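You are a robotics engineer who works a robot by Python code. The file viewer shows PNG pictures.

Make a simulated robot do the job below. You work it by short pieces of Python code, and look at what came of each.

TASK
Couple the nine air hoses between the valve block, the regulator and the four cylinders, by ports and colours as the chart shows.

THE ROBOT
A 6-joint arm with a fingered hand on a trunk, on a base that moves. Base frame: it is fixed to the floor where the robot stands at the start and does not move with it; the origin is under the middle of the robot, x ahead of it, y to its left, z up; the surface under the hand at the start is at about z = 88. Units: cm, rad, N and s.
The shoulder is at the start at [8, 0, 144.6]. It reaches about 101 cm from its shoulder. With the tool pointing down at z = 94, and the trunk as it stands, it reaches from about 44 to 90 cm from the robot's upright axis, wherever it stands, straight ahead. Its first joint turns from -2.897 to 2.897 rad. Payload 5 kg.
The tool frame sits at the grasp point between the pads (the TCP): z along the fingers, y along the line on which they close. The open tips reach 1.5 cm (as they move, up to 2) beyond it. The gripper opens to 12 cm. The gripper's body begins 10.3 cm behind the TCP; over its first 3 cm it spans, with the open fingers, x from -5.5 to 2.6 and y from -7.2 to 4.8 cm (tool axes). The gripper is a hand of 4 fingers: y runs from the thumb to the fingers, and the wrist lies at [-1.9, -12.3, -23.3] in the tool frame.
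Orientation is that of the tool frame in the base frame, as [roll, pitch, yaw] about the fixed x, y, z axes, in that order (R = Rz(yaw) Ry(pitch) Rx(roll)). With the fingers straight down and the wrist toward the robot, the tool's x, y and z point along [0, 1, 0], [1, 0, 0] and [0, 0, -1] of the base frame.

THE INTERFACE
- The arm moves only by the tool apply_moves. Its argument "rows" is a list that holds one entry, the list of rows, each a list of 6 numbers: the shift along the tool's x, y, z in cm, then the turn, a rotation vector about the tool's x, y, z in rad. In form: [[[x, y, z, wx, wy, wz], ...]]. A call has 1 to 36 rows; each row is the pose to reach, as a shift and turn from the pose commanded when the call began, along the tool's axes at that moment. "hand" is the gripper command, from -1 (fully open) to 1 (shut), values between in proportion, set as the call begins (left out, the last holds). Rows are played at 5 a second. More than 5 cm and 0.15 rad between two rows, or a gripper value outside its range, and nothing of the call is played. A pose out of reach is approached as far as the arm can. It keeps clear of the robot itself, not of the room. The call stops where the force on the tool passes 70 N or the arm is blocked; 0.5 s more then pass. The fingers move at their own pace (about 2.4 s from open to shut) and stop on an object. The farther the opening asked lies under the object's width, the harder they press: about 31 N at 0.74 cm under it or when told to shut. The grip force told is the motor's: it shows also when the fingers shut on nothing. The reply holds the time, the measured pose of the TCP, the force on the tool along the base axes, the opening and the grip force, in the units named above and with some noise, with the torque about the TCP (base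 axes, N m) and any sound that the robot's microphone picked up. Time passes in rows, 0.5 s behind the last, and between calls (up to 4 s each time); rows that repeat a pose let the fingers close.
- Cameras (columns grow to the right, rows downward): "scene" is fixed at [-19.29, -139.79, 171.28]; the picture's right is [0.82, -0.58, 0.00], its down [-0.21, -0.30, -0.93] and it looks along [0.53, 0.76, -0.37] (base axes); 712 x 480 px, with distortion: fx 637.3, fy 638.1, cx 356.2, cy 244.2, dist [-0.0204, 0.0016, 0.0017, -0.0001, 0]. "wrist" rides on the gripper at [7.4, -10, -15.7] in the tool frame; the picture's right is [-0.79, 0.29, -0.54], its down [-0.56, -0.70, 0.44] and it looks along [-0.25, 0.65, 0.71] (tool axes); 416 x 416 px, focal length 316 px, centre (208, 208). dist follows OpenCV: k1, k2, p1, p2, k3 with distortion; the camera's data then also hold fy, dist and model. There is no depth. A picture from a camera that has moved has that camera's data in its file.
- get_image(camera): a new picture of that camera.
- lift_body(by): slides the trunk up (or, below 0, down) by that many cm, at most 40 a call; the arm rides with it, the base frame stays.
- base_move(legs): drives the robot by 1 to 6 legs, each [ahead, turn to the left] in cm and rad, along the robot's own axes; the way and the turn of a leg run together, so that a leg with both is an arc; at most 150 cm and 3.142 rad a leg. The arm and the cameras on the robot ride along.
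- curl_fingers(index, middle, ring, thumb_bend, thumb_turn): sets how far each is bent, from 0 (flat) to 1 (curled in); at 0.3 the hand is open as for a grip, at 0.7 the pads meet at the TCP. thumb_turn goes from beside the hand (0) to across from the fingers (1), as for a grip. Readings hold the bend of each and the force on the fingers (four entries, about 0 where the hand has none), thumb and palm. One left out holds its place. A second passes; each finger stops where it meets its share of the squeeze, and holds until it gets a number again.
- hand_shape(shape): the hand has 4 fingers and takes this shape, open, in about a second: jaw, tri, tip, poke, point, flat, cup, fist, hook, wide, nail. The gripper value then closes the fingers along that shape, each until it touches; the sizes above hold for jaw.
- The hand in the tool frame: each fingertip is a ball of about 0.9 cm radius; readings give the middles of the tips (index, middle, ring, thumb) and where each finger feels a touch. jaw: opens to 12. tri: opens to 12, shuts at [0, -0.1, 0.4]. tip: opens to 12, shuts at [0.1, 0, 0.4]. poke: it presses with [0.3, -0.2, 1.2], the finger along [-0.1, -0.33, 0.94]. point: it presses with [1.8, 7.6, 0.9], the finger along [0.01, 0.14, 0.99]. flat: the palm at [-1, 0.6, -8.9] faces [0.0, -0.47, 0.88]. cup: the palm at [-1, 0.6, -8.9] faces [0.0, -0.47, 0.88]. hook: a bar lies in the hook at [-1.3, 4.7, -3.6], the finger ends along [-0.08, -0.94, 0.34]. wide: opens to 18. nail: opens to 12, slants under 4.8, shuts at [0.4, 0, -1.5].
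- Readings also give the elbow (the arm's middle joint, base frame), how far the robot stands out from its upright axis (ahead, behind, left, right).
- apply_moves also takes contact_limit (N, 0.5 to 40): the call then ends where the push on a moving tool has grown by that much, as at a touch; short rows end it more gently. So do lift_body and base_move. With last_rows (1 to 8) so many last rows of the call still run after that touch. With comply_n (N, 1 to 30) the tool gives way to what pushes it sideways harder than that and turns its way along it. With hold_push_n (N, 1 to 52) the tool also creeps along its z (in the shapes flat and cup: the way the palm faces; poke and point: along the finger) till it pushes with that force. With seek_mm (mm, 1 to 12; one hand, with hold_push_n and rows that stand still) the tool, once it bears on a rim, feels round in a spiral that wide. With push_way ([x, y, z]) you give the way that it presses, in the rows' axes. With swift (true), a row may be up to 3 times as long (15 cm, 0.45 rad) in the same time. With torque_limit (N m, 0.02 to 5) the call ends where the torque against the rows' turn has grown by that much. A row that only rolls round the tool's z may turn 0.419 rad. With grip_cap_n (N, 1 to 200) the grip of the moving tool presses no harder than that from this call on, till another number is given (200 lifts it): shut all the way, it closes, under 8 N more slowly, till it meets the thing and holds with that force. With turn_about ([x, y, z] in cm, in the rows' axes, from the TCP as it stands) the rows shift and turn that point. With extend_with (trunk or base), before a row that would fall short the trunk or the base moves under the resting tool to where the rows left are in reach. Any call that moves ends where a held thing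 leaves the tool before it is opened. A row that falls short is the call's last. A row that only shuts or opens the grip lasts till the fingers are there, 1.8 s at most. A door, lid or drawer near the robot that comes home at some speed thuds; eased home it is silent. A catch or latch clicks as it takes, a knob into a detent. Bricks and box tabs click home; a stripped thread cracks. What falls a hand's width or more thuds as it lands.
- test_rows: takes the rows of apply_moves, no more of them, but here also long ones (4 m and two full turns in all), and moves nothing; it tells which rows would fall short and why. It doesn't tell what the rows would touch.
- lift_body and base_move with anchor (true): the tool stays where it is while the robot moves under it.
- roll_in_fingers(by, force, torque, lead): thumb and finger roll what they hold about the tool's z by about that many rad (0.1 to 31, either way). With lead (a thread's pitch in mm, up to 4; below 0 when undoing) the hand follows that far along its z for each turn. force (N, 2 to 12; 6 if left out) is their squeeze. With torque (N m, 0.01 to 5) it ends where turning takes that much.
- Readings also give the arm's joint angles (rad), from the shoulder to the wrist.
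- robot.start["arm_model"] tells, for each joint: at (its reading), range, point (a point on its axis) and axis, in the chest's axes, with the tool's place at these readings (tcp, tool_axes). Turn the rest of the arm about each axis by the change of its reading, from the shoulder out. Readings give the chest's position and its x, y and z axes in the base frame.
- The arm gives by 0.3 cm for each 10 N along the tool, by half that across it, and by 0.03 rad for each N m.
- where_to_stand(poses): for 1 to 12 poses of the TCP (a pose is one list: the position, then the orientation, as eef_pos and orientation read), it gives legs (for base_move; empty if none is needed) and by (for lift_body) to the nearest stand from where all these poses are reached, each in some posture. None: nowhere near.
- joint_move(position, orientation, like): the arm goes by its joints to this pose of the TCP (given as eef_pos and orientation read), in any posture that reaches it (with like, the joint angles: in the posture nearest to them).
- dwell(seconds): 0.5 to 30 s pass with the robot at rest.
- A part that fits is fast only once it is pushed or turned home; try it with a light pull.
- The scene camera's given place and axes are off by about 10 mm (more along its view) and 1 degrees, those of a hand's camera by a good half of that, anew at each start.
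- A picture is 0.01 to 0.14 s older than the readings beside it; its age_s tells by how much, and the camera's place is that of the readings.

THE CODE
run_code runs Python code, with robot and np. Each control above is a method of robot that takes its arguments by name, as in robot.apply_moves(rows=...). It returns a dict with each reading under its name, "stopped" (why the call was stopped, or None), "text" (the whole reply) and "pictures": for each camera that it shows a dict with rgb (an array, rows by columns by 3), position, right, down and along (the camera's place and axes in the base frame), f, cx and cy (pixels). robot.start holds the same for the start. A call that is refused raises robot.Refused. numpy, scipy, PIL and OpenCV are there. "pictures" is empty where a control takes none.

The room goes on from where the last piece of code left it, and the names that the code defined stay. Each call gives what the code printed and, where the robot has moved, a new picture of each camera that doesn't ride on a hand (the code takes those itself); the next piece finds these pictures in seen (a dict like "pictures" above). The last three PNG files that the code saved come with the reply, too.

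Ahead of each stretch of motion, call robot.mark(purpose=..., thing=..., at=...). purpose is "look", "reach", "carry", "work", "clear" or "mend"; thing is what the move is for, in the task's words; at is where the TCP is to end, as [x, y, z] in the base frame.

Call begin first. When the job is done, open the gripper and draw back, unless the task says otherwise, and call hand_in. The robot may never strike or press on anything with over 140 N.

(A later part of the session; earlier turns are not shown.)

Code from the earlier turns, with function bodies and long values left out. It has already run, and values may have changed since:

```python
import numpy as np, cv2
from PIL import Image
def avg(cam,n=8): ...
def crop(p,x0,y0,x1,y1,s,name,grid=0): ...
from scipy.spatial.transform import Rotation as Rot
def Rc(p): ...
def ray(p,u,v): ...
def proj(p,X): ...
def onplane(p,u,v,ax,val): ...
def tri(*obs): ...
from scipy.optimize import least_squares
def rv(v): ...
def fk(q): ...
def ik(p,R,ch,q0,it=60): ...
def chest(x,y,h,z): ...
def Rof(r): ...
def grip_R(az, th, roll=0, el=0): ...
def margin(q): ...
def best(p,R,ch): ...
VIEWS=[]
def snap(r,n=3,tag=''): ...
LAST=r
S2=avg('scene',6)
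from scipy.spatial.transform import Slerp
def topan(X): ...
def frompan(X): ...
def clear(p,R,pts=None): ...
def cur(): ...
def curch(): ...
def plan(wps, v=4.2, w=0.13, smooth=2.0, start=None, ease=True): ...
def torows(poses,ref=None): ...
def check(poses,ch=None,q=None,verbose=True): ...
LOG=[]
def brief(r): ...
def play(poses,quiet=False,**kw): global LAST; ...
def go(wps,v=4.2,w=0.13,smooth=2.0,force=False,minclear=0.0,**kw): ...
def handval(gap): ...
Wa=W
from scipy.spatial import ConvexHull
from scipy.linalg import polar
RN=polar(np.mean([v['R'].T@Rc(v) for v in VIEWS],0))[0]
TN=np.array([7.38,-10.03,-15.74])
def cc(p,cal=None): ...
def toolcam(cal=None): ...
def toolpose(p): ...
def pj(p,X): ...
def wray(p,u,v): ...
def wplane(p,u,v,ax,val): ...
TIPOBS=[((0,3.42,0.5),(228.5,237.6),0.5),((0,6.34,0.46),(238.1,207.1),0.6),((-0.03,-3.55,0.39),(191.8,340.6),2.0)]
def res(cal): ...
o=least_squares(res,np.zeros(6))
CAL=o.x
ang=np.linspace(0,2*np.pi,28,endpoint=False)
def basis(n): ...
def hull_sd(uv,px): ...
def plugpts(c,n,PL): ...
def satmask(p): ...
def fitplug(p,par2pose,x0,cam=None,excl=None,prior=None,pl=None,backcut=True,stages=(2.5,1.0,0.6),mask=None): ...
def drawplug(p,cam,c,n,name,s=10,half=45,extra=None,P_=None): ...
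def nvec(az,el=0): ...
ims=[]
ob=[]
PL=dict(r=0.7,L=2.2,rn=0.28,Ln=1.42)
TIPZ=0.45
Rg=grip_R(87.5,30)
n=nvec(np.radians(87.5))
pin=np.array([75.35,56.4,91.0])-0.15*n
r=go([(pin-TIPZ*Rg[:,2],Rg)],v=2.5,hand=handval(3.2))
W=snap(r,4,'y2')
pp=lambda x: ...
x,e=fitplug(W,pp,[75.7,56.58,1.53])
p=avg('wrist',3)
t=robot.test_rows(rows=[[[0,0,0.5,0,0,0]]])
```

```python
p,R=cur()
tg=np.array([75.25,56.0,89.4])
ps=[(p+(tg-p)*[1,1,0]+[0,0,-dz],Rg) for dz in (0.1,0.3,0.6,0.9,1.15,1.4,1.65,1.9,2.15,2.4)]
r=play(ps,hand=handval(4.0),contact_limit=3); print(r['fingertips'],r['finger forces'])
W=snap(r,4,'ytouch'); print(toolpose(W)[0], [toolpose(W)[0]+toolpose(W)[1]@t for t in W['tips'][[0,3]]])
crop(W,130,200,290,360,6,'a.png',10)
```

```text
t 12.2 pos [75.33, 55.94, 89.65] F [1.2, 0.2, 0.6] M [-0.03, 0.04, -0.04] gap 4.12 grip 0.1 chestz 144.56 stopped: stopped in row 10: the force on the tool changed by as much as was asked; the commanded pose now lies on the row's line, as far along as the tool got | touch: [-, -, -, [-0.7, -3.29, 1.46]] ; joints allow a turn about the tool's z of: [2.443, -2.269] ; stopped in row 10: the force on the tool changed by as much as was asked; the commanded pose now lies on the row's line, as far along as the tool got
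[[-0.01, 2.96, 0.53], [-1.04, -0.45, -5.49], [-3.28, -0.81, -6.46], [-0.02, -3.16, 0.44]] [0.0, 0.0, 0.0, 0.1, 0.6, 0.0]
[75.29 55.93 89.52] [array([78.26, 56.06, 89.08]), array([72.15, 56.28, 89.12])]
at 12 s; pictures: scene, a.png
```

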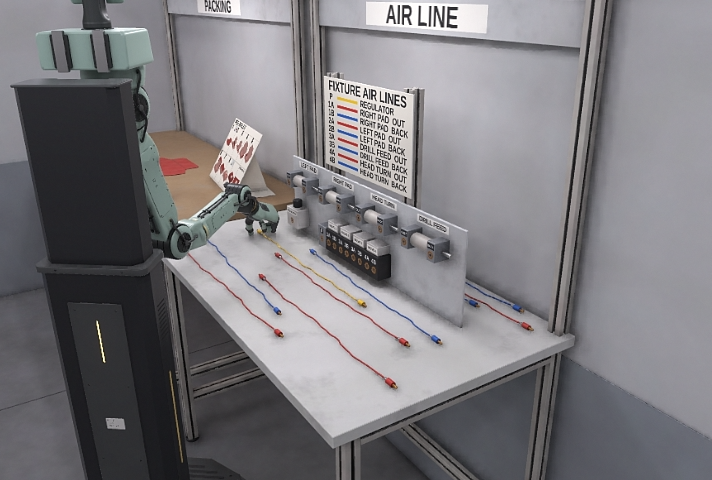

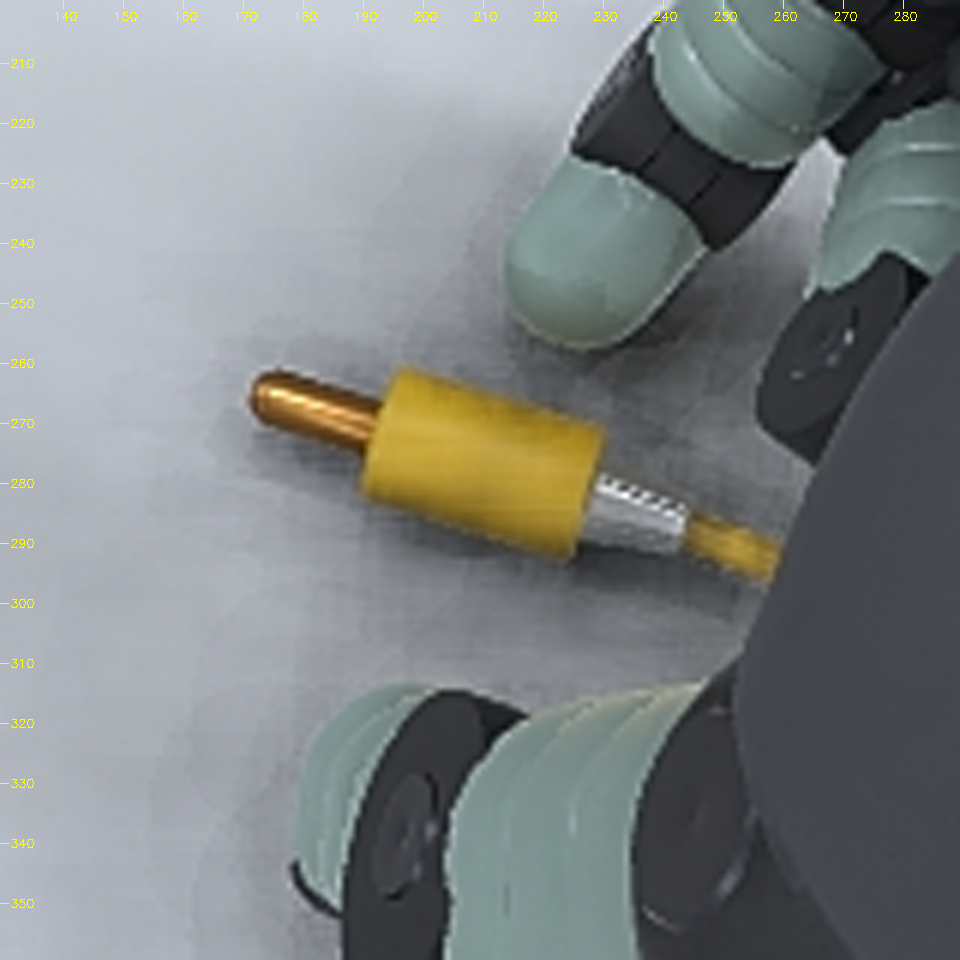

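```python
print(LAST['bend'],[ (l['finger_gap'],l['bend']) for l in LOG])
def fingermask(p):
    im=p['rgb']; g=(im[...,1]>im[...,0]+10)&(im[...,1]>im[...,2]-1); return cv2.dilate(g.astype(np.uint8),np.ones((3,3),np.uint8))>0
VY=[v for v in VIEWS if v['tag'] in('y17','y7','y2','ytouch')]
PO=[]
for v in VY:
    pp=lambda x:(np.array([x[0],x[1],88.7]),nvec(x[2]),dict(r=x[3],L=x[4],rn=0.28,Ln=x[5]))
    x,e=fitplug(v,pp,[75.7,56.58,1.53,0.7,2.2,1.4],excl=fingermask(v)); c=pp(x)[0]
    PO.append(pj(cc(v),c)[0]); print(v['tag'],x,np.degrees(x[2]),e, ((c-cc(v)['position'])@cc(v)['along']))
sift=cv2.SIFT_create(contrastThreshold=0.02)
def feats(v):
    g=cv2.cvtColor(np.clip(v['rgb'],0,255).astype(np.uint8),cv2.COLOR_RGB2GRAY); g=cv2.resize(g,None,fx=2,fy=2,interpolation=cv2.INTER_CUBIC)
    m=np.full((416,416),255,np.uint8); cv2.fillPoly(m,[np.array([[416,90],[325,90],[250,160],[205,225],[205,275],[165,320],[140,416],[416,416]])],0)
    k,d=sift.detectAndCompute(g,cv2.resize(m,None,fx=2,fy=2)); return (np.array([x.pt for x in k])-0.25+0.5)/2-0.5,d
def match(a,b):
    ka,da=feats(a);kb,db=feats(b); ms=cv2.BFMatcher().knnMatch(da,db,k=2); out=[]
    for m,n_ in ms:
        if m.distance<0.7*n_.distance:
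            X,e=tri((cc(a),*(ka[m.queryIdx]+0.5)),(cc(b),*(kb[m.trainIdx]+0.5)))
            if e[0]<0.006*np.linalg.norm(X-a['position']) and (X-a['position'])@a['along']>10: out.append((ka[m.queryIdx],kb[m.trainIdx]))
    return out
MT=[]
for i in range(4):
    for j in range(i+1,4):
        m=match(VY[i],VY[j]); print(i,j,len(m)); MT.append((VY[i],VY[j],m))
TIPOBS=[((0,3.42,0.5),(228.5,237.6),1.2),((0,6.34,0.46),(238.1,207.1),1.2),((-0.01,2.96,0.53),(226.3,244.5),1.2),((0.24,1.72,0.29),(221.6,254.9),1.2)]
def epi(a,b,m):
    if not m: return np.zeros(0)
    A=np.array([x[0] for x in m]);B=np.array([x[1] for x in m])
    da=np.c_[(A+0.5-208)/a['f'],np.ones(len(A))]@Rc(a).T; db=np.c_[(B+0.5-208)/a['f'],np.ones(len(A))]@Rc(b).T
    nn=np.cross(b['position']-a['position'],da); nn/=np.linalg.norm(nn,axis=1)[:,None]; return (nn*db).sum(1)*a['f']
def fromeef(v):
    q=dict(v); q['position']=v['eef']+v['R']@TN; q['right'],q['down'],q['along']=(v['R']@RN).T; return q
for nm,src in(('eef',fromeef),('cam',lambda v:v)):
    def res(x):
        cal=x[:6]; c=toolcam(cal); X=np.array([x[6],x[7],88.7])
        return np.r_[np.concatenate([(pj(c,T)[0]-uv)/s for T,uv,s in TIPOBS]),np.concatenate([(pj(cc(src(v),cal),X)[0]-uv)/0.5 for v,uv in zip(VY,PO)]),cal[:3]/0.45,cal[3:]/0.008,np.concatenate([epi(cc(src(a),cal),cc(src(b),cal),m) for a,b,m in MT])/1.0]
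    o=least_squares(res,np.r_[CAL,75.7,56.6],loss='soft_l1'); print(nm,o.x*[1,1,1,57.3,57.3,57.3,1,1],o.cost,o.fun[:16],np.median(np.abs(o.fun[22:])))
```

```text
[0.56, 0.93, 0.95, 0.57, 1.0] [(5.25, [0.52, 0.93, 0.95, 0.53, 1.0]), (5.25, [0.52, 0.93, 0.95, 0.53, 1.0]), (3.0, [0.65, 0.94, 0.96, 0.61, 1.0]), (4.12, [0.56, 0.93, 0.95, 0.57, 1.0])]
y17 [75.52 56.58  1.53  0.69  2.13  1.37] 87.5399456410269 0.0873196130350961 31.169196910467246
y7 [75.7  56.58  1.53  0.7   2.17  1.42] 87.50572062774349 0.07934953915831013 24.242028719151453
y2 [75.85 56.55  1.57  0.62  2.23  1.38] 89.9507395791814 0.15540479819993847 21.364283740182046
ytouch [75.76 56.49  1.53  0.69  2.22  1.42] 87.5172125150827 0.07200991060871838 19.66155870887772
0 1 37
0 2 23
0 3 18
1 2 42
1 3 45
2 3 67
eef [ 0.24  0.31  2.14  0.87 -2.28 -2.9  76.   56.4 ] 201.66103678395072 [ 0.27  0.23  3.2  -0.39  0.11 -0.78 -2.06  0.42 -0.56 -3.13  1.93  0.13  0.39  0.85 -1.16 -0.04] 0.914310239239343
cam [-0.37 -0.05  1.72  0.11 -0.32  0.02 75.89 56.55] 162.89284148784114 [-0.03  0.23  0.72 -0.71  0.2  -0.74 -0.9   0.75  0.43 -1.5  -0.22  0.34  0.56  2.94 -0.62 -0.7 ] 0.8467536338339792
at 12 s; pictures: none, as the robot has not moved
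```

```python
CAL=np.array([-0.37,-0.05,1.4,0.1/57.3,-0.32/57.3,0])
robot.mark(purpose="reach",thing="yellow hose",at=[75.8,56.1,89.3])
p,R=cur(); Rg=grip_R(87.5,30,4)
tg=p+[0.5,0.15,0.08]
r=play([((p+tg)/2+[0,0,0.05],Slerp([0,1],Rot.from_matrix([R,Rg]))(0.5).as_matrix()),(tg,Rg)],hand=handval(3.2)); print(r['fingertips'],r['bend'])
p,R=cur()
r=play([(p+[0,0,-dz],Rg) for dz in(0.15,0.3,0.45,0.6,0.75)],contact_limit=4); print(r['fingertips'],r['finger forces'])
W=snap(r,3,'ypre'); crop(W,150,215,280,345,6,'a.png',10); print(toolpose(W)[0])
```

```text
t 12.9 pos [75.78, 56.26, 89.65] F [0.1, -0.3, 1.2] M [0.02, -0.03, -0.01] gap 3.24 grip 0.1 chestz 144.56 stopped: None | touch: [[-0.6, 2.44, 1.34], -, -, -] ; joints allow a turn about the tool's z of: [2.094, -2.094]
[[0.04, 2.38, 0.43], [-1.09, -0.37, -5.58], [-3.39, -0.8, -6.58], [0.01, -2.35, 0.27]] [0.6, 0.93, 0.95, 0.6, 1.0]
t 14.0 pos [75.65, 56.29, 89.83] F [-0.6, 0.2, 1.8] M [-0.01, -0.05, 0.01] gap 3.04 grip 0.0 chestz 144.56 stopped: stopped in row 3: the force on the tool changed by as much as was asked; the commanded pose now lies on the row's line, as far along as the tool got | touch: [[-0.6, 2.59, 1.47], -, -, -] ; joints allow a turn about the tool's z of: [2.094, -2.094] ; stopped in row 3: the force on the tool changed by as much as was asked; the commanded pose now lies on the row's line, as far along as the tool got
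[[0.01, 2.52, 0.5], [-1.09, -0.37, -5.58], [-3.39, -0.8, -6.58], [0.02, -2.63, 0.38]] [1.9, 0.1, 0.1, 0.1, 0.0, 0.0]
[75.71 56.05 89.73]
at 14 s; pictures: scene, a.png
```

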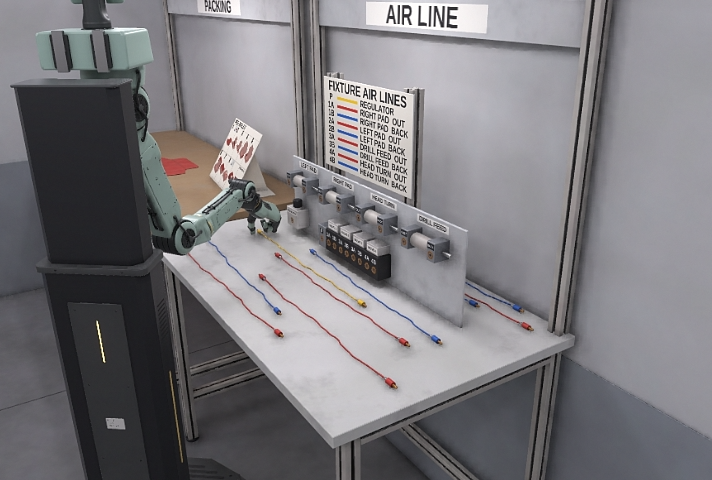

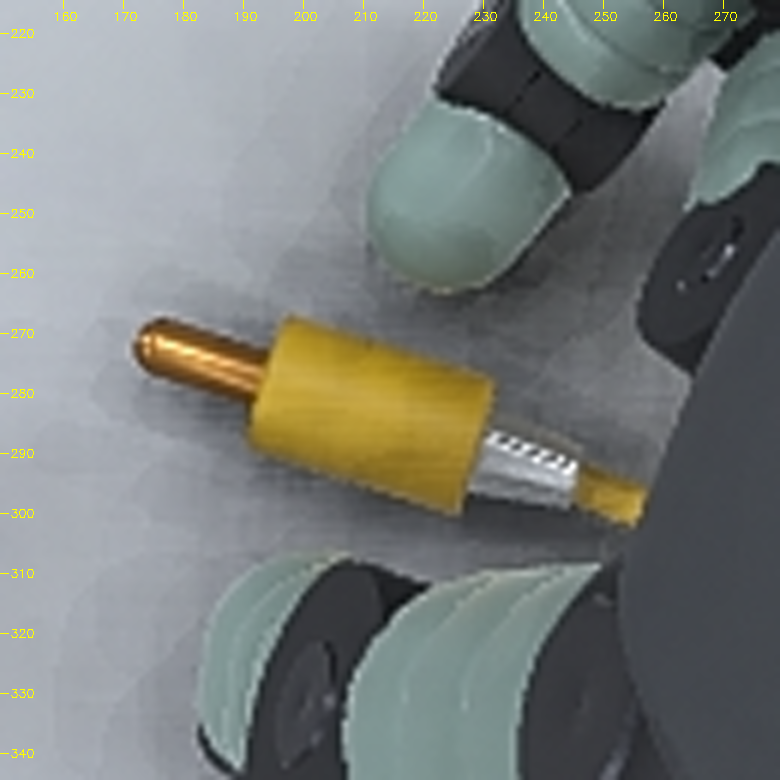

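```python
p,R=cur()
r=play([(p+[0,0,-dz],Rg) for dz in(0.05,0.1,0.15,0.15,0.15,0.15)],hand=1.0,grip_cap_n=20); print(r['fingertips'],r['finger forces'],r['bend'])
W=snap(r,3,'yshut'); crop(W,150,215,280,345,6,'a.png',10); print(toolpose(W)[0])
```

```text
t 15.7 pos [75.72, 56.37, 89.61] F [0.6, -0.4, 1.2] M [0.0, 0.01, 0.02] gap 0.7 grip 10.3 chestz 144.56 stopped: None | mean force: [0.38, -0.03, 1.91] ; touch: [[0.13, 0.37, 0.62], -, -, [-0.07, -0.8, 0.48]] ; joints allow a turn about the tool's z of: [2.094, -2.094]
[[0.42, 0.95, 0.55], [-1.09, -0.41, -6.11], [-3.29, -0.78, -7.07], [0.06, -1.51, 0.38]] [9.1, 0.1, 0.1, 0.0, 8.5, 0.1] [0.69, 0.96, 0.98, 0.66, 1.0]
[75.59 56.29 89.57]
at 16 s; pictures: scene, a.png
```

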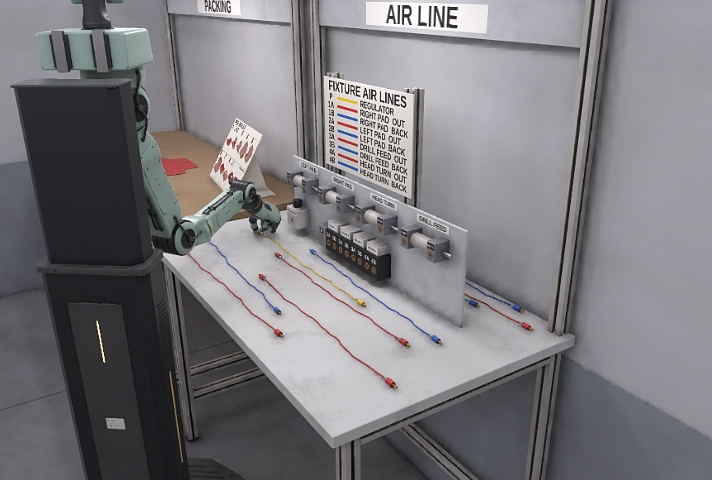

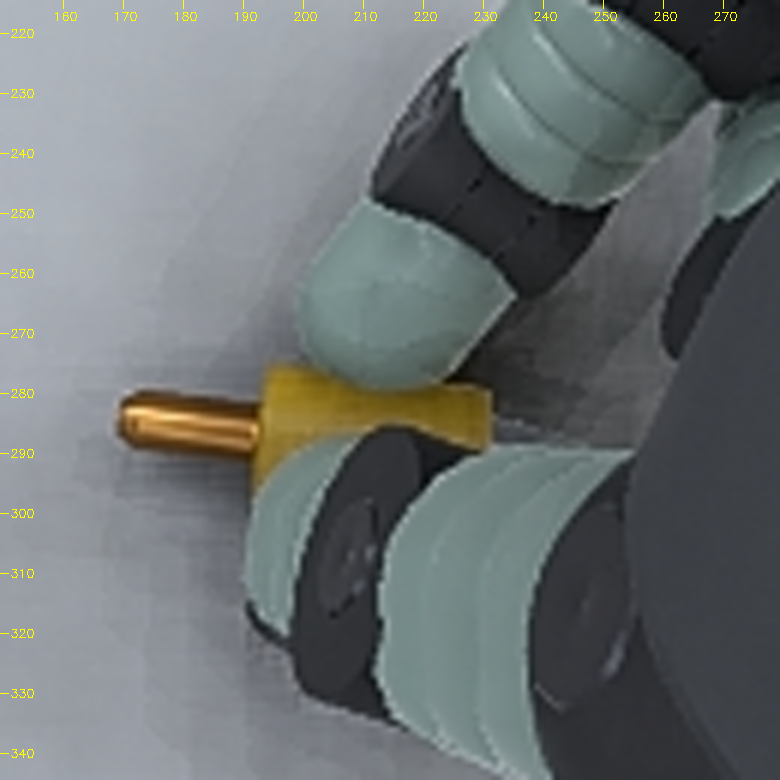

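```python
p,R=cur(); Ri=grip_R(-6,30,0); pt=np.array([75.3,48.6,96.3])
robot.mark(purpose="carry",thing="yellow hose",at=[83,48,96])
r=go([(p+[0,0,3],R),(pt,Ri)],smooth=2); print(r['fingertips'],r['finger forces'])
W=snap(r,4,'reg6'); crop(W,0,0,416,416,2.4,'b.png',50); crop(W,150,235,260,330,9,'a.png',10); print(toolpose(W)[0])
```

```text
check n=15 ikerr=0.000 jointmargin=(np.float64(0.05), 5, 14) maxstep=0.17 clear=(2.7, 'palm2', 'reg', 0) q=[ 0.06  0.56  0.    1.23 -0.83 -1.95  2.4 ]
t 17.2 pos [75.75, 54.57, 93.28] F [-1.1, -0.2, -0.7] M [-0.03, -0.01, 0.04] gap 0.0 grip 0.0 chestz 144.59 stopped: stopped in row 6: the held thing left the tool; the commanded pose is now the measured one | joints allow a turn about the tool's z of: [2.094, -3.665] ; stopped in row 6: the held thing left the tool; the commanded pose is now the measured one
[[0.28, 0.73, 0.46], [-1.13, -0.42, -5.64], [-3.25, -0.9, -6.63], [-0.03, -1.11, 0.3]] [0.0, 0.0, 0.0, 0.0, 0.1, 0.0]
[75.82 54.52 93.2 ]
at 17 s; pictures: scene, b.png, a.png
```

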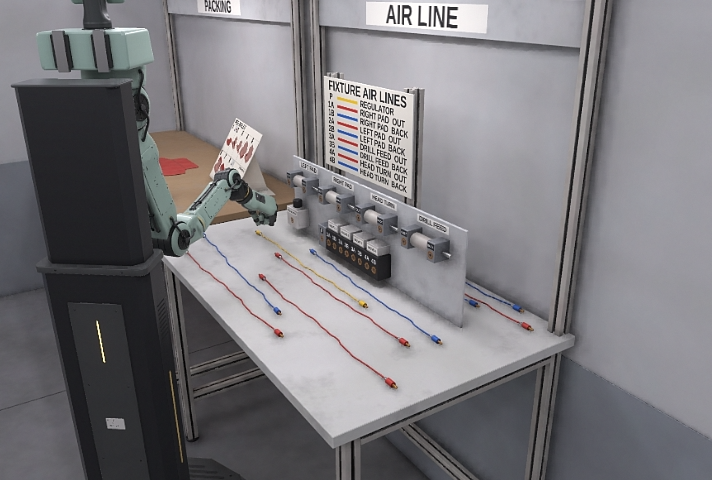

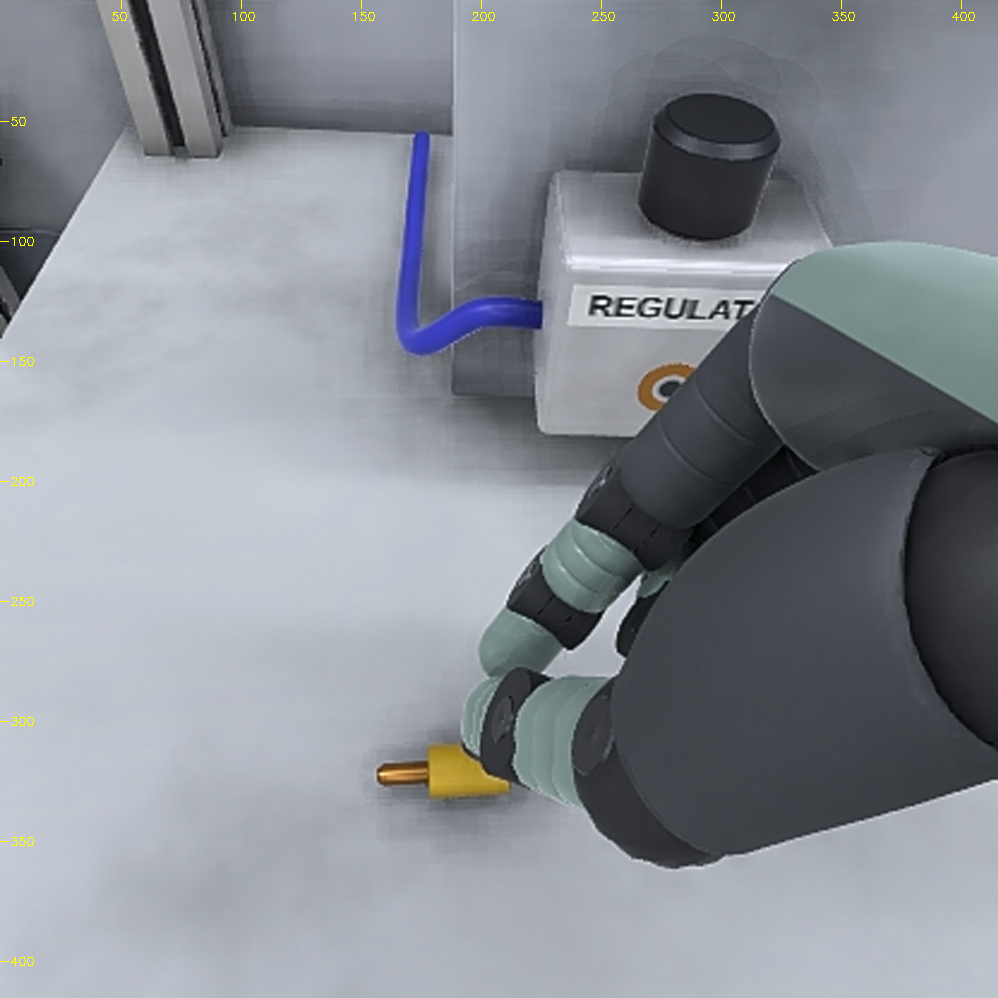

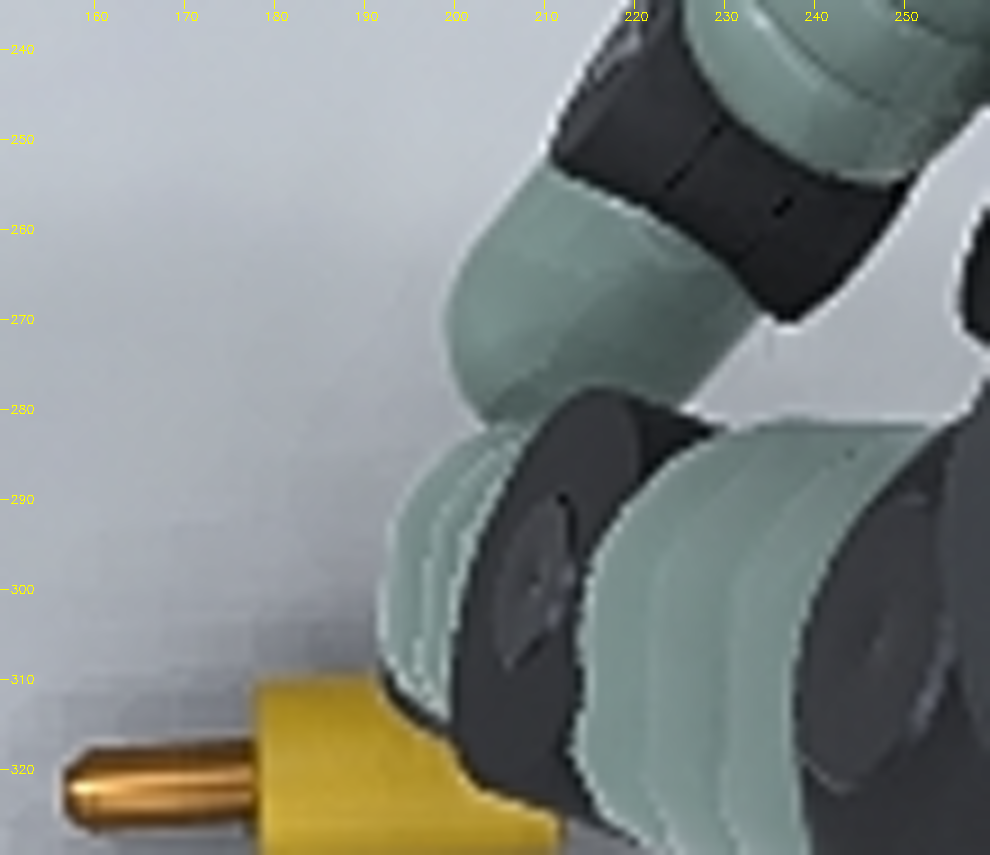

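```python
def thumbmask(p):
    im=p['rgb']; g=fingermask(p); d=(im.max(2)<85)&((im.max(2)-im.min(2))<14)
    return g|(cv2.dilate(d.astype(np.uint8),np.ones((3,3),np.uint8))>0)
ZP=88.7
def tableplug(v,uv,az,name=None,cam=None):
    cam=cam or cc(v); c0=wplane(cam,*uv,2,ZP); pp=lambda x:(np.array([x[0],x[1],ZP]),nvec(x[2]))
    x,e=fitplug(v,pp,[c0[0],c0[1],np.radians(az)],cam=cam,excl=thumbmask(v))
    if name: drawplug(v,cam,*pp(x),name,s=6,half=50)
    print('plug',pp(x)[0],'az',round(np.degrees(x[2]),1),'err',round(e,3)); return pp(x)[0],np.degrees(x[2])
PL=dict(r=0.68,L=2.15,rn=0.28,Ln=1.38)
c,az=tableplug(W,(195,320),95,'a.png')
print('REG',tri((cc(W),279.8,162.5),(S2,291.7,219.7)), wplane(cc(W),279.3,162,0,84.3))
robot.mark(purpose="mend",thing="yellow hose",at=list(c))
Rg=grip_R(az,15,0)
r=go([(c+[0,0,1.0]-4.0*Rg[:,2],Rg)],v=2.5)
r=robot.hand_shape(shape='nail'); LAST=r; brief(r); print(r['fingertips'])
```

```text
plug [75.06 55.85 88.7 ] az 90.9 err 0.097
REG (array([84.94, 49.29, 94.8 ]), [0.76, 0.76]) [84.3  49.4  94.35]
check n=5 ikerr=0.000 jointmargin=(np.float64(0.73), 5, 4) maxstep=0.14 clear=(3.5, 'palm2', 'reg', 4) q=[ 0.27  0.29  0.    1.65 -0.16 -1.28  0.66]
t 18.7 pos [75.04, 54.76, 93.47] F [0.3, -0.7, 0.8] M [0.0, -0.04, -0.01] gap 0.0 grip 20.1 chestz 144.55 stopped: None | joints allow a turn about the tool's z of: [2.094, -2.618]
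t 19.7 pos [75.05, 54.76, 93.45] F [-0.3, -0.3, 0.2] M [0.02, -0.02, 0.04] gap 11.19 grip 0.0 chestz 144.55 stopped: None | 
[[0.11, 6.32, 0.49], [-1.18, -0.57, -5.6], [-3.25, -0.81, -6.72], [0.03, -6.5, 0.46]]
at 20 s; pictures: scene, a.png
```

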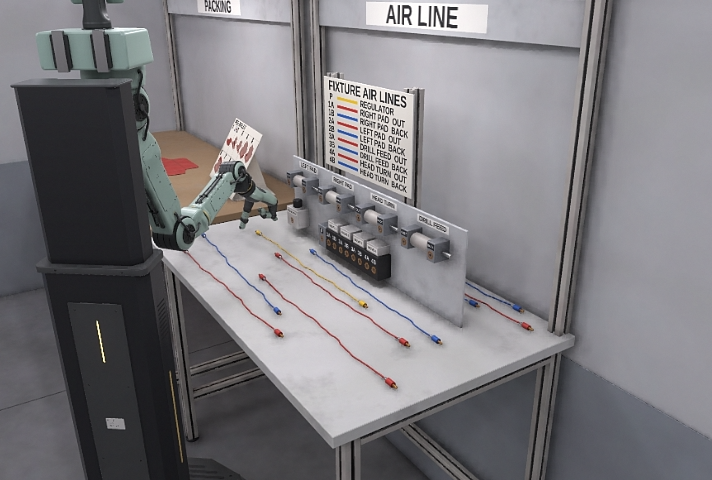

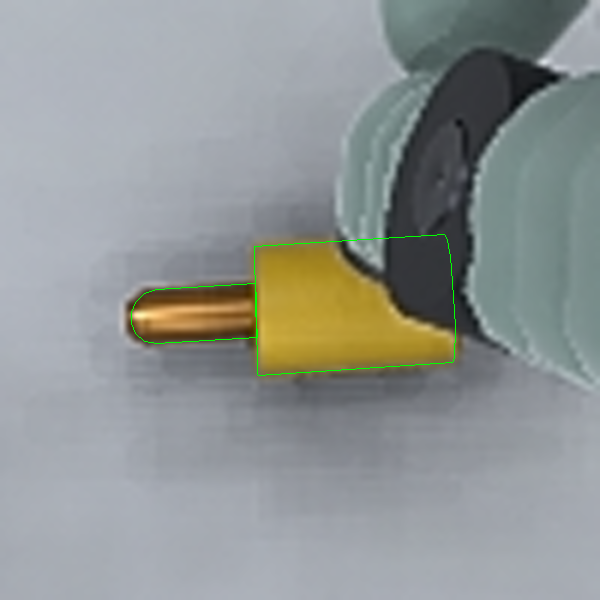

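```python
p,R=cur()
r=play([(p+0.3*k*Rg[:,2],Rg) for k in range(1,9)],hand=handval(2.6)); print(r['fingertips'],r['bend'])
W=snap(r,3,'nail1'); crop(W,150,190,300,360,6,'a.png',10); print(toolpose(W)[0]); c,az=tableplug(W,pj(cc(W),c)[0],az)
S=avg('scene',8); crop(S,225,175,300,245,12,'b.png',10)
```

```text
t 21.9 pos [75.08, 55.4, 91.07] F [0.3, -0.2, 0.1] M [-0.04, 0.01, 0.01] gap 2.84 grip 2.5 chestz 144.55 stopped: None | joints allow a turn about the tool's z of: [1.92, -2.443]
[[0.4, 2.12, -1.48], [-1.1, -0.36, -5.61], [-3.32, -0.85, -6.58], [0.27, -2.44, -1.73]] [0.72, 0.93, 0.95, 0.48, 1.0]
[74.96 55.61 91.09]
plug [74.95 55.98 88.7 ] az 91.0 err 0.083
at 22 s; pictures: scene, a.png, b.png
```

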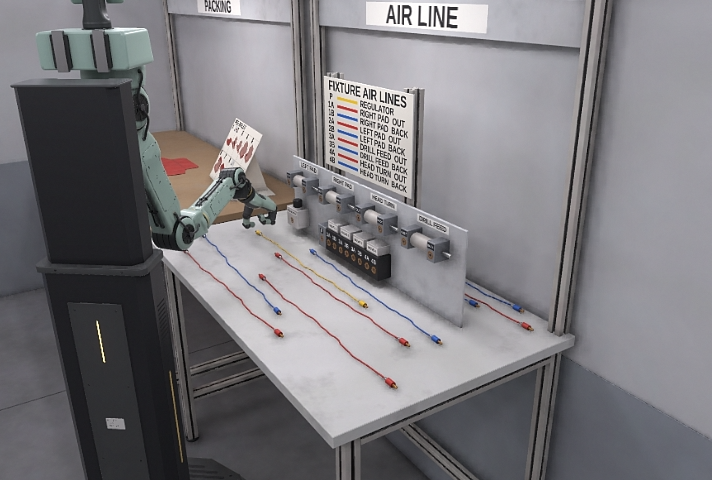

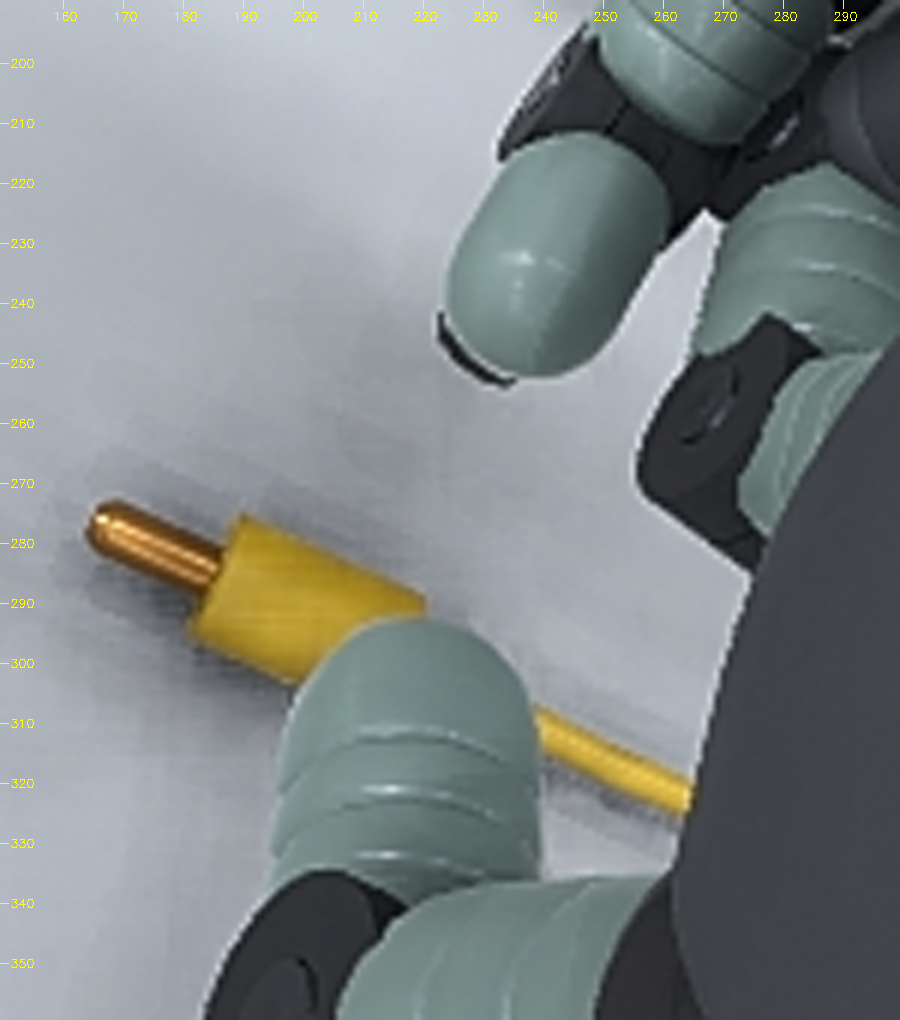

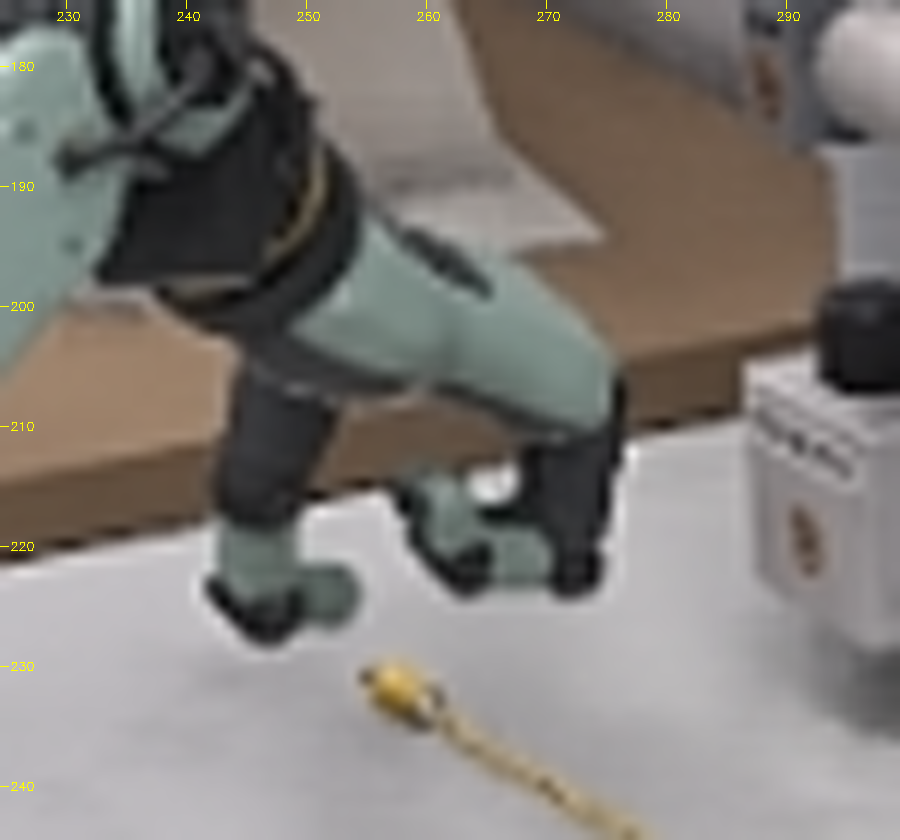

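```python
print(pj(toolcam(),W['tips'][[0,3]]))
PIN=np.array([0.33,-0.12,-1.6])
n=nvec(np.radians(az)); tp,tR=toolpose(W); off=W['eef']-tp
tg=np.array([c[0],c[1],88.95])-0.12*n-Rg@PIN+off; print(tg,off)
robot.mark(purpose="reach",thing="yellow hose",at=list(tg))
p,R=cur()
r=play([(tg+[0,0,dz],Rg) for dz in(2.7,1.7,1.0,0.6,0.35,0.15,0,-0.15,-0.3,-0.45)],contact_limit=3); print(r['fingertips'],r['finger forces'])
W=snap(r,3,'nail2'); crop(W,160,190,300,340,6,'a.png',10); tp,tR=toolpose(W); print(tp,[tp+tR@t for t in W['tips'][[0,3]]]); c,az=tableplug(W,pj(cc(W),c)[0],az)
```

```text
[[237.22 237.91]
 [220.89 309.  ]]
[75.19 55.75 87.3 ] [ 0.12 -0.21 -0.02]
t 24.8 pos [75.11, 55.86, 87.38] F [-0.1, -0.2, 1.1] M [0.04, 0.01, 0.02] gap 2.73 grip 0.1 chestz 144.55 stopped: stopped in row 10: the force on the tool changed by as much as was asked; the commanded pose now lies on the row's line, as far along as the tool got | touch: [[-0.18, 1.61, -0.68], -, -, -] ; joints allow a turn about the tool's z of: [1.745, -2.094] ; stopped in row 10: the force on the tool changed by as much as was asked; the commanded pose now lies on the row's line, as far along as the tool got
[[0.39, 2.3, -1.53], [-1.11, -0.56, -5.59], [-3.32, -0.85, -6.58], [0.36, -2.39, -1.74]] [0.4, 0.1, 0.0, 0.0, 0.1, 0.0]
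[75.19 55.76 87.41] [array([77.5 , 55.79, 88.98]), array([72.81, 55.61, 89.19])]
plug [75.12 55.78 88.7 ] az 91.6 err 0.08
at 25 s; pictures: scene, a.png
```

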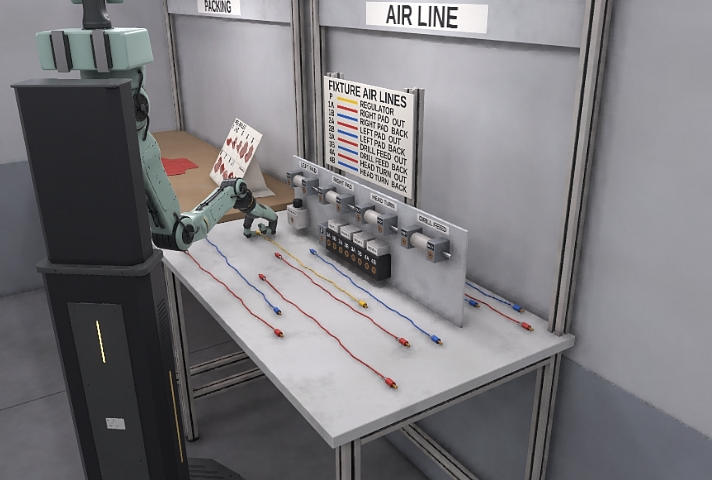

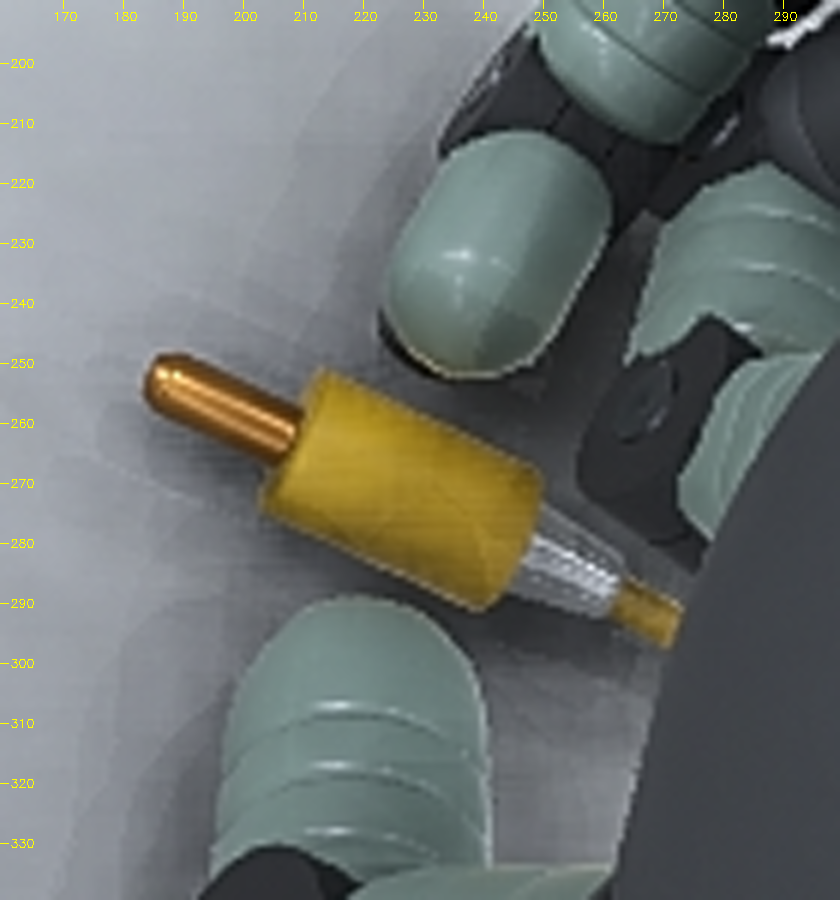

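```python
p,R=cur(); Rg=grip_R(az,15,-3); dn=(R.T@[0,0,-1.]).tolist()
p2=p+R@PIN-Rg@PIN
r=play([(p2,Rg)]*6,hand=1.0,grip_cap_n=5,hold_push_n=4,push_way=dn); print(r['fingertips'],r['finger forces'])
W=snap(r,3,'nail3'); crop(W,160,190,300,340,6,'a.png',10); tp,tR=toolpose(W); print(tp,[tp+tR@t for t in W['tips'][[0,3]]])
```

```text
t 26.5 pos [75.12, 55.8, 87.43] F [-0.9, 0.7, 2.8] M [-0.01, 0.03, 0.01] gap 0.83 grip 4.5 chestz 144.55 stopped: None | mean force: [-0.8, 0.04, 3.5] ; touch: [[0.41, 0.43, -1.36], -, -, [0.08, -1.32, -1.24]] ; joints allow a turn about the tool's z of: [1.92, -2.269]
[[0.5, 1.1, -1.5], [-1.06, -0.35, -6.32], [-3.35, -0.81, -7.12], [0.24, -1.69, -1.68]] [4.2, 0.0, 0.0, 0.1, 5.9, 0.1]
[75.1  55.76 87.41] [array([76.11, 55.9 , 89.04]), array([73.33, 55.51, 89.  ])]
at 26 s; pictures: scene, a.png
```

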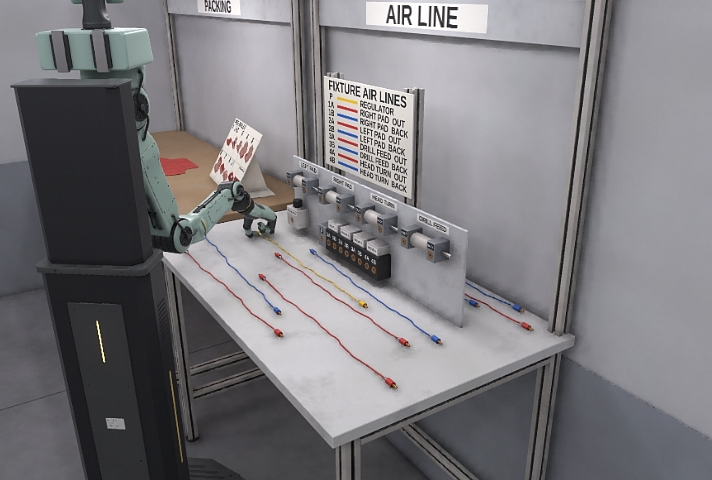

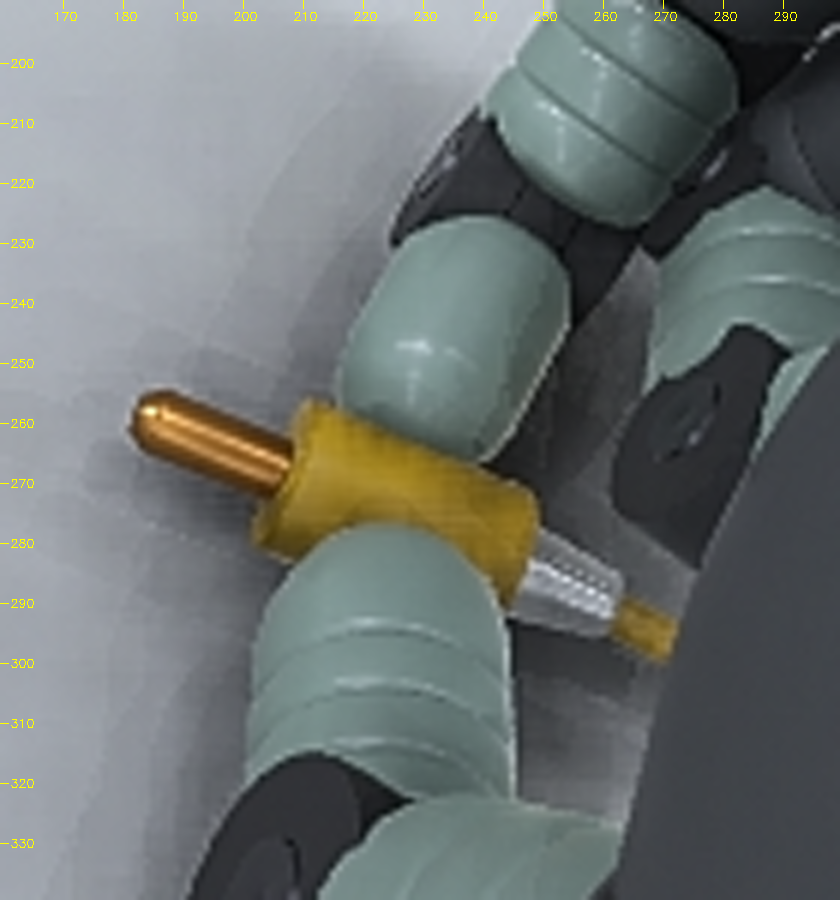

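```python
def V_(tag): return [v for v in VIEWS if v['tag']==tag][-1]
OB=[]
for tag,c0,a0 in [('y17',(75.7,56.6),87.5),('y7',(75.7,56.6),87.5),('ytouch',(75.8,56.5),87.5),('ypre',(75.8,56.5),87.5),('reg6',(75.06,55.85),91),('nail1',(74.95,55.98),91),('nail2',(75.1,55.8),91)]:
    v=V_(tag); pp=lambda x:(np.array([x[0],x[1],88.7]),nvec(x[2]),dict(r=x[3],L=x[4],rn=x[6],Ln=x[5]))
    x,e=fitplug(v,pp,[*c0,np.radians(a0),0.7,2.2,1.4,0.28],excl=thumbmask(v)); cam=cc(v); c_=pp(x)[0]; d=(c_-cam['position'])@cam['along']
    print(tag,x,round(np.degrees(x[2]),1),round(e,3),round(d,2), round(x[4]+x[5],2)); OB.append((v,pj(cam,c_)[0],d,x))
def inhand(v,th0,name=None,c0=None,yaw0=0,dprior=0.12,B=False):
    cam=toolcam(); t=v['tips']; mid=(t[0]+t[3])/2 if c0 is None else np.array(c0)
    def pp(x): return np.array(x[:3]),np.array([np.cos(x[3])*np.cos(x[4]),np.sin(x[4]),np.sin(x[3])*np.cos(x[4])])
    d=(mid-cam['position']); d/=np.linalg.norm(d)
    x,e=fitplug(v,pp,[*mid,np.radians(th0),np.radians(yaw0)],cam=cam,excl=thumbmask(v),prior=lambda x:np.array([(x[:3]-mid)@d/dprior*0.5]))
    c,n=pp(x)
    if name: drawplug(v,cam,c,n,name,s=7,half=55,extra=t[[0,3]])
    print('in hand: centre',c,'theta',round(np.degrees(x[3]),1),'yaw',round(np.degrees(x[4]),1),'err',round(e,3),'tips mid',mid); return c,n
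inhand(W,5,'a.png'); inhand(V_('nail2'),15,'b.png',c0=[0.3,0,-1.3])
```

```text
y17 [75.68 56.55  1.52  0.68  2.11  1.37  0.25] 87.3 0.084 30.83 3.48
y7 [75.8  56.55  1.52  0.68  2.14  1.41  0.26] 87.3 0.076 23.87 3.55
ytouch [75.79 56.5   1.52  0.68  2.18  1.4   0.26] 87.2 0.069 19.25 3.58
ypre [75.82 56.43  1.53  0.68  2.2   1.41  0.26] 87.6 0.07 19.16 3.6
reg6 [75.06 55.85  1.59  0.68  2.2   1.39  0.26] 90.9 0.088 21.18 3.58
nail1 [74.95 55.98  1.59  0.68  2.11  1.42  0.27] 91.0 0.074 20.03 3.52
nail2 [75.12 55.76  1.6   0.68  2.14  1.45  0.27] 91.6 0.061 17.22 3.59
in hand: centre [ 0.42 -0.52 -1.46] theta 19.3 yaw -0.4 err 0.092 tips mid [ 0.37 -0.29 -1.59]
in hand: centre [ 0.4  -0.14 -1.34] theta 18.9 yaw 1.7 err 0.073 tips mid [ 0.3  0.  -1.3]
at 26 s; pictures: a.png, b.png
```

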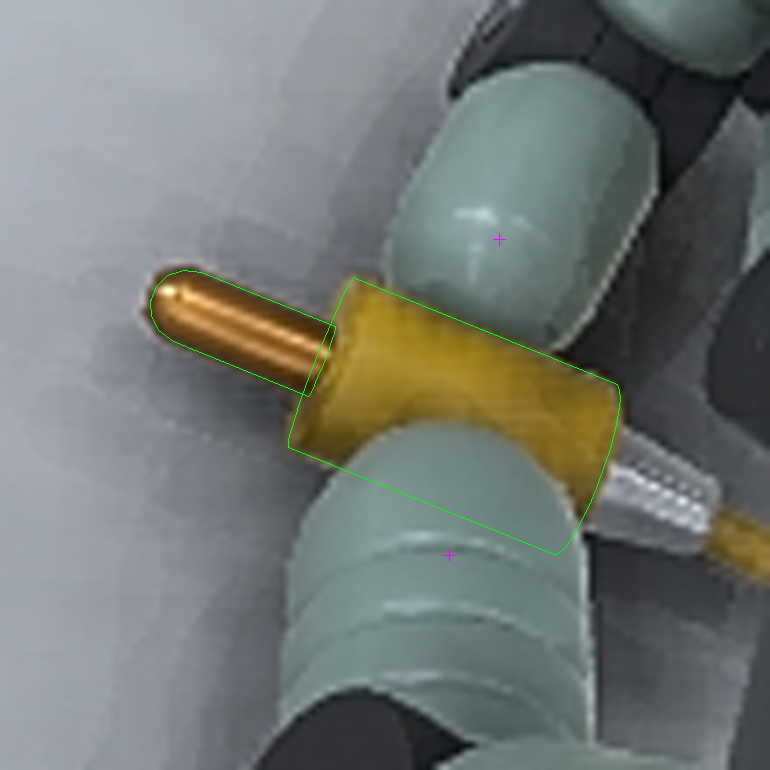

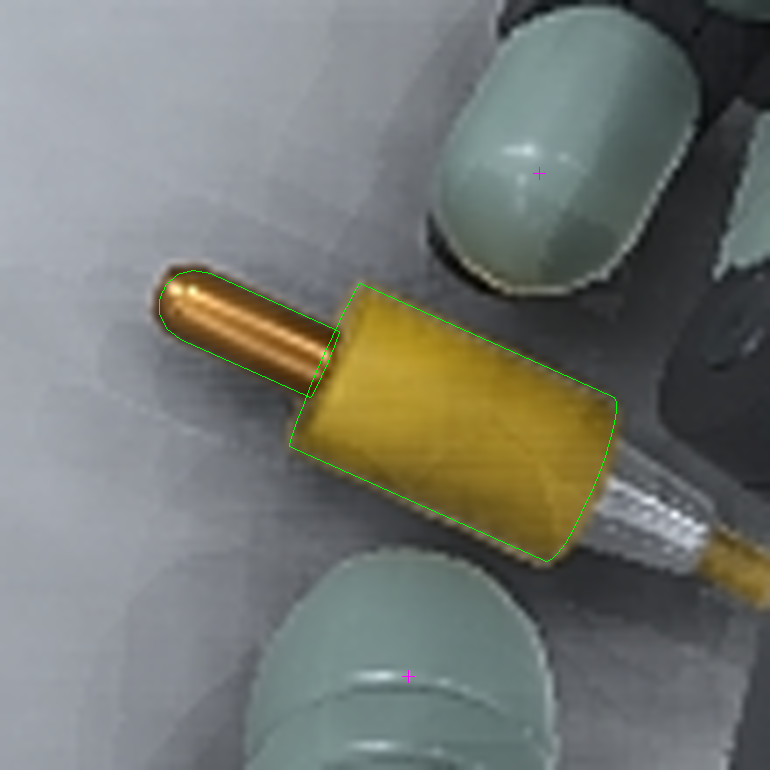

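```python
PL=dict(r=0.68,L=2.17,rn=0.27,Ln=1.42)
robot.mark(purpose="carry",thing="yellow hose",at=[83,49,95])
p,R=cur()
r=play([(p+[0,0,dz],R) for dz in(0.5,1.3,2.1,2.9)]); print(r['fingertips'],r['finger forces'])
W=snap(r,8,'nail4')
def zoom(vs,name,box=(175,245,275,305),s=11):
    out=[]
    for v in vs:
        im=v['rgb'][box[1]:box[3],box[0]:box[2]]; im=np.clip(im*165/np.percentile(im[...,0],85),0,255).astype(np.uint8); out.append(cv2.resize(im,None,fx=s,fy=s,interpolation=cv2.INTER_LANCZOS4))
    Image.fromarray(np.vstack(out)).save(name)
zoom([V_('nail2'),V_('nail3'),W],'a.png',s=9)
```

```text
t 27.7 pos [75.25, 55.92, 90.05] F [-0.9, 0.1, -0.3] M [0.03, 0.0, -0.01] gap 0.75 grip 3.3 chestz 144.55 stopped: None | touch: [[0.39, 0.43, -1.24], -, -, [0.28, -0.84, -1.42]] ; joints allow a turn about the tool's z of: [2.094, -2.443]
[[0.49, 1.09, -1.4], [-1.08, -0.38, -6.42], [-3.36, -0.64, -7.22], [0.24, -1.69, -1.68]] [2.6, 0.0, 0.1, 0.0, 2.6, 0.0]
at 28 s; pictures: scene, a.png
```

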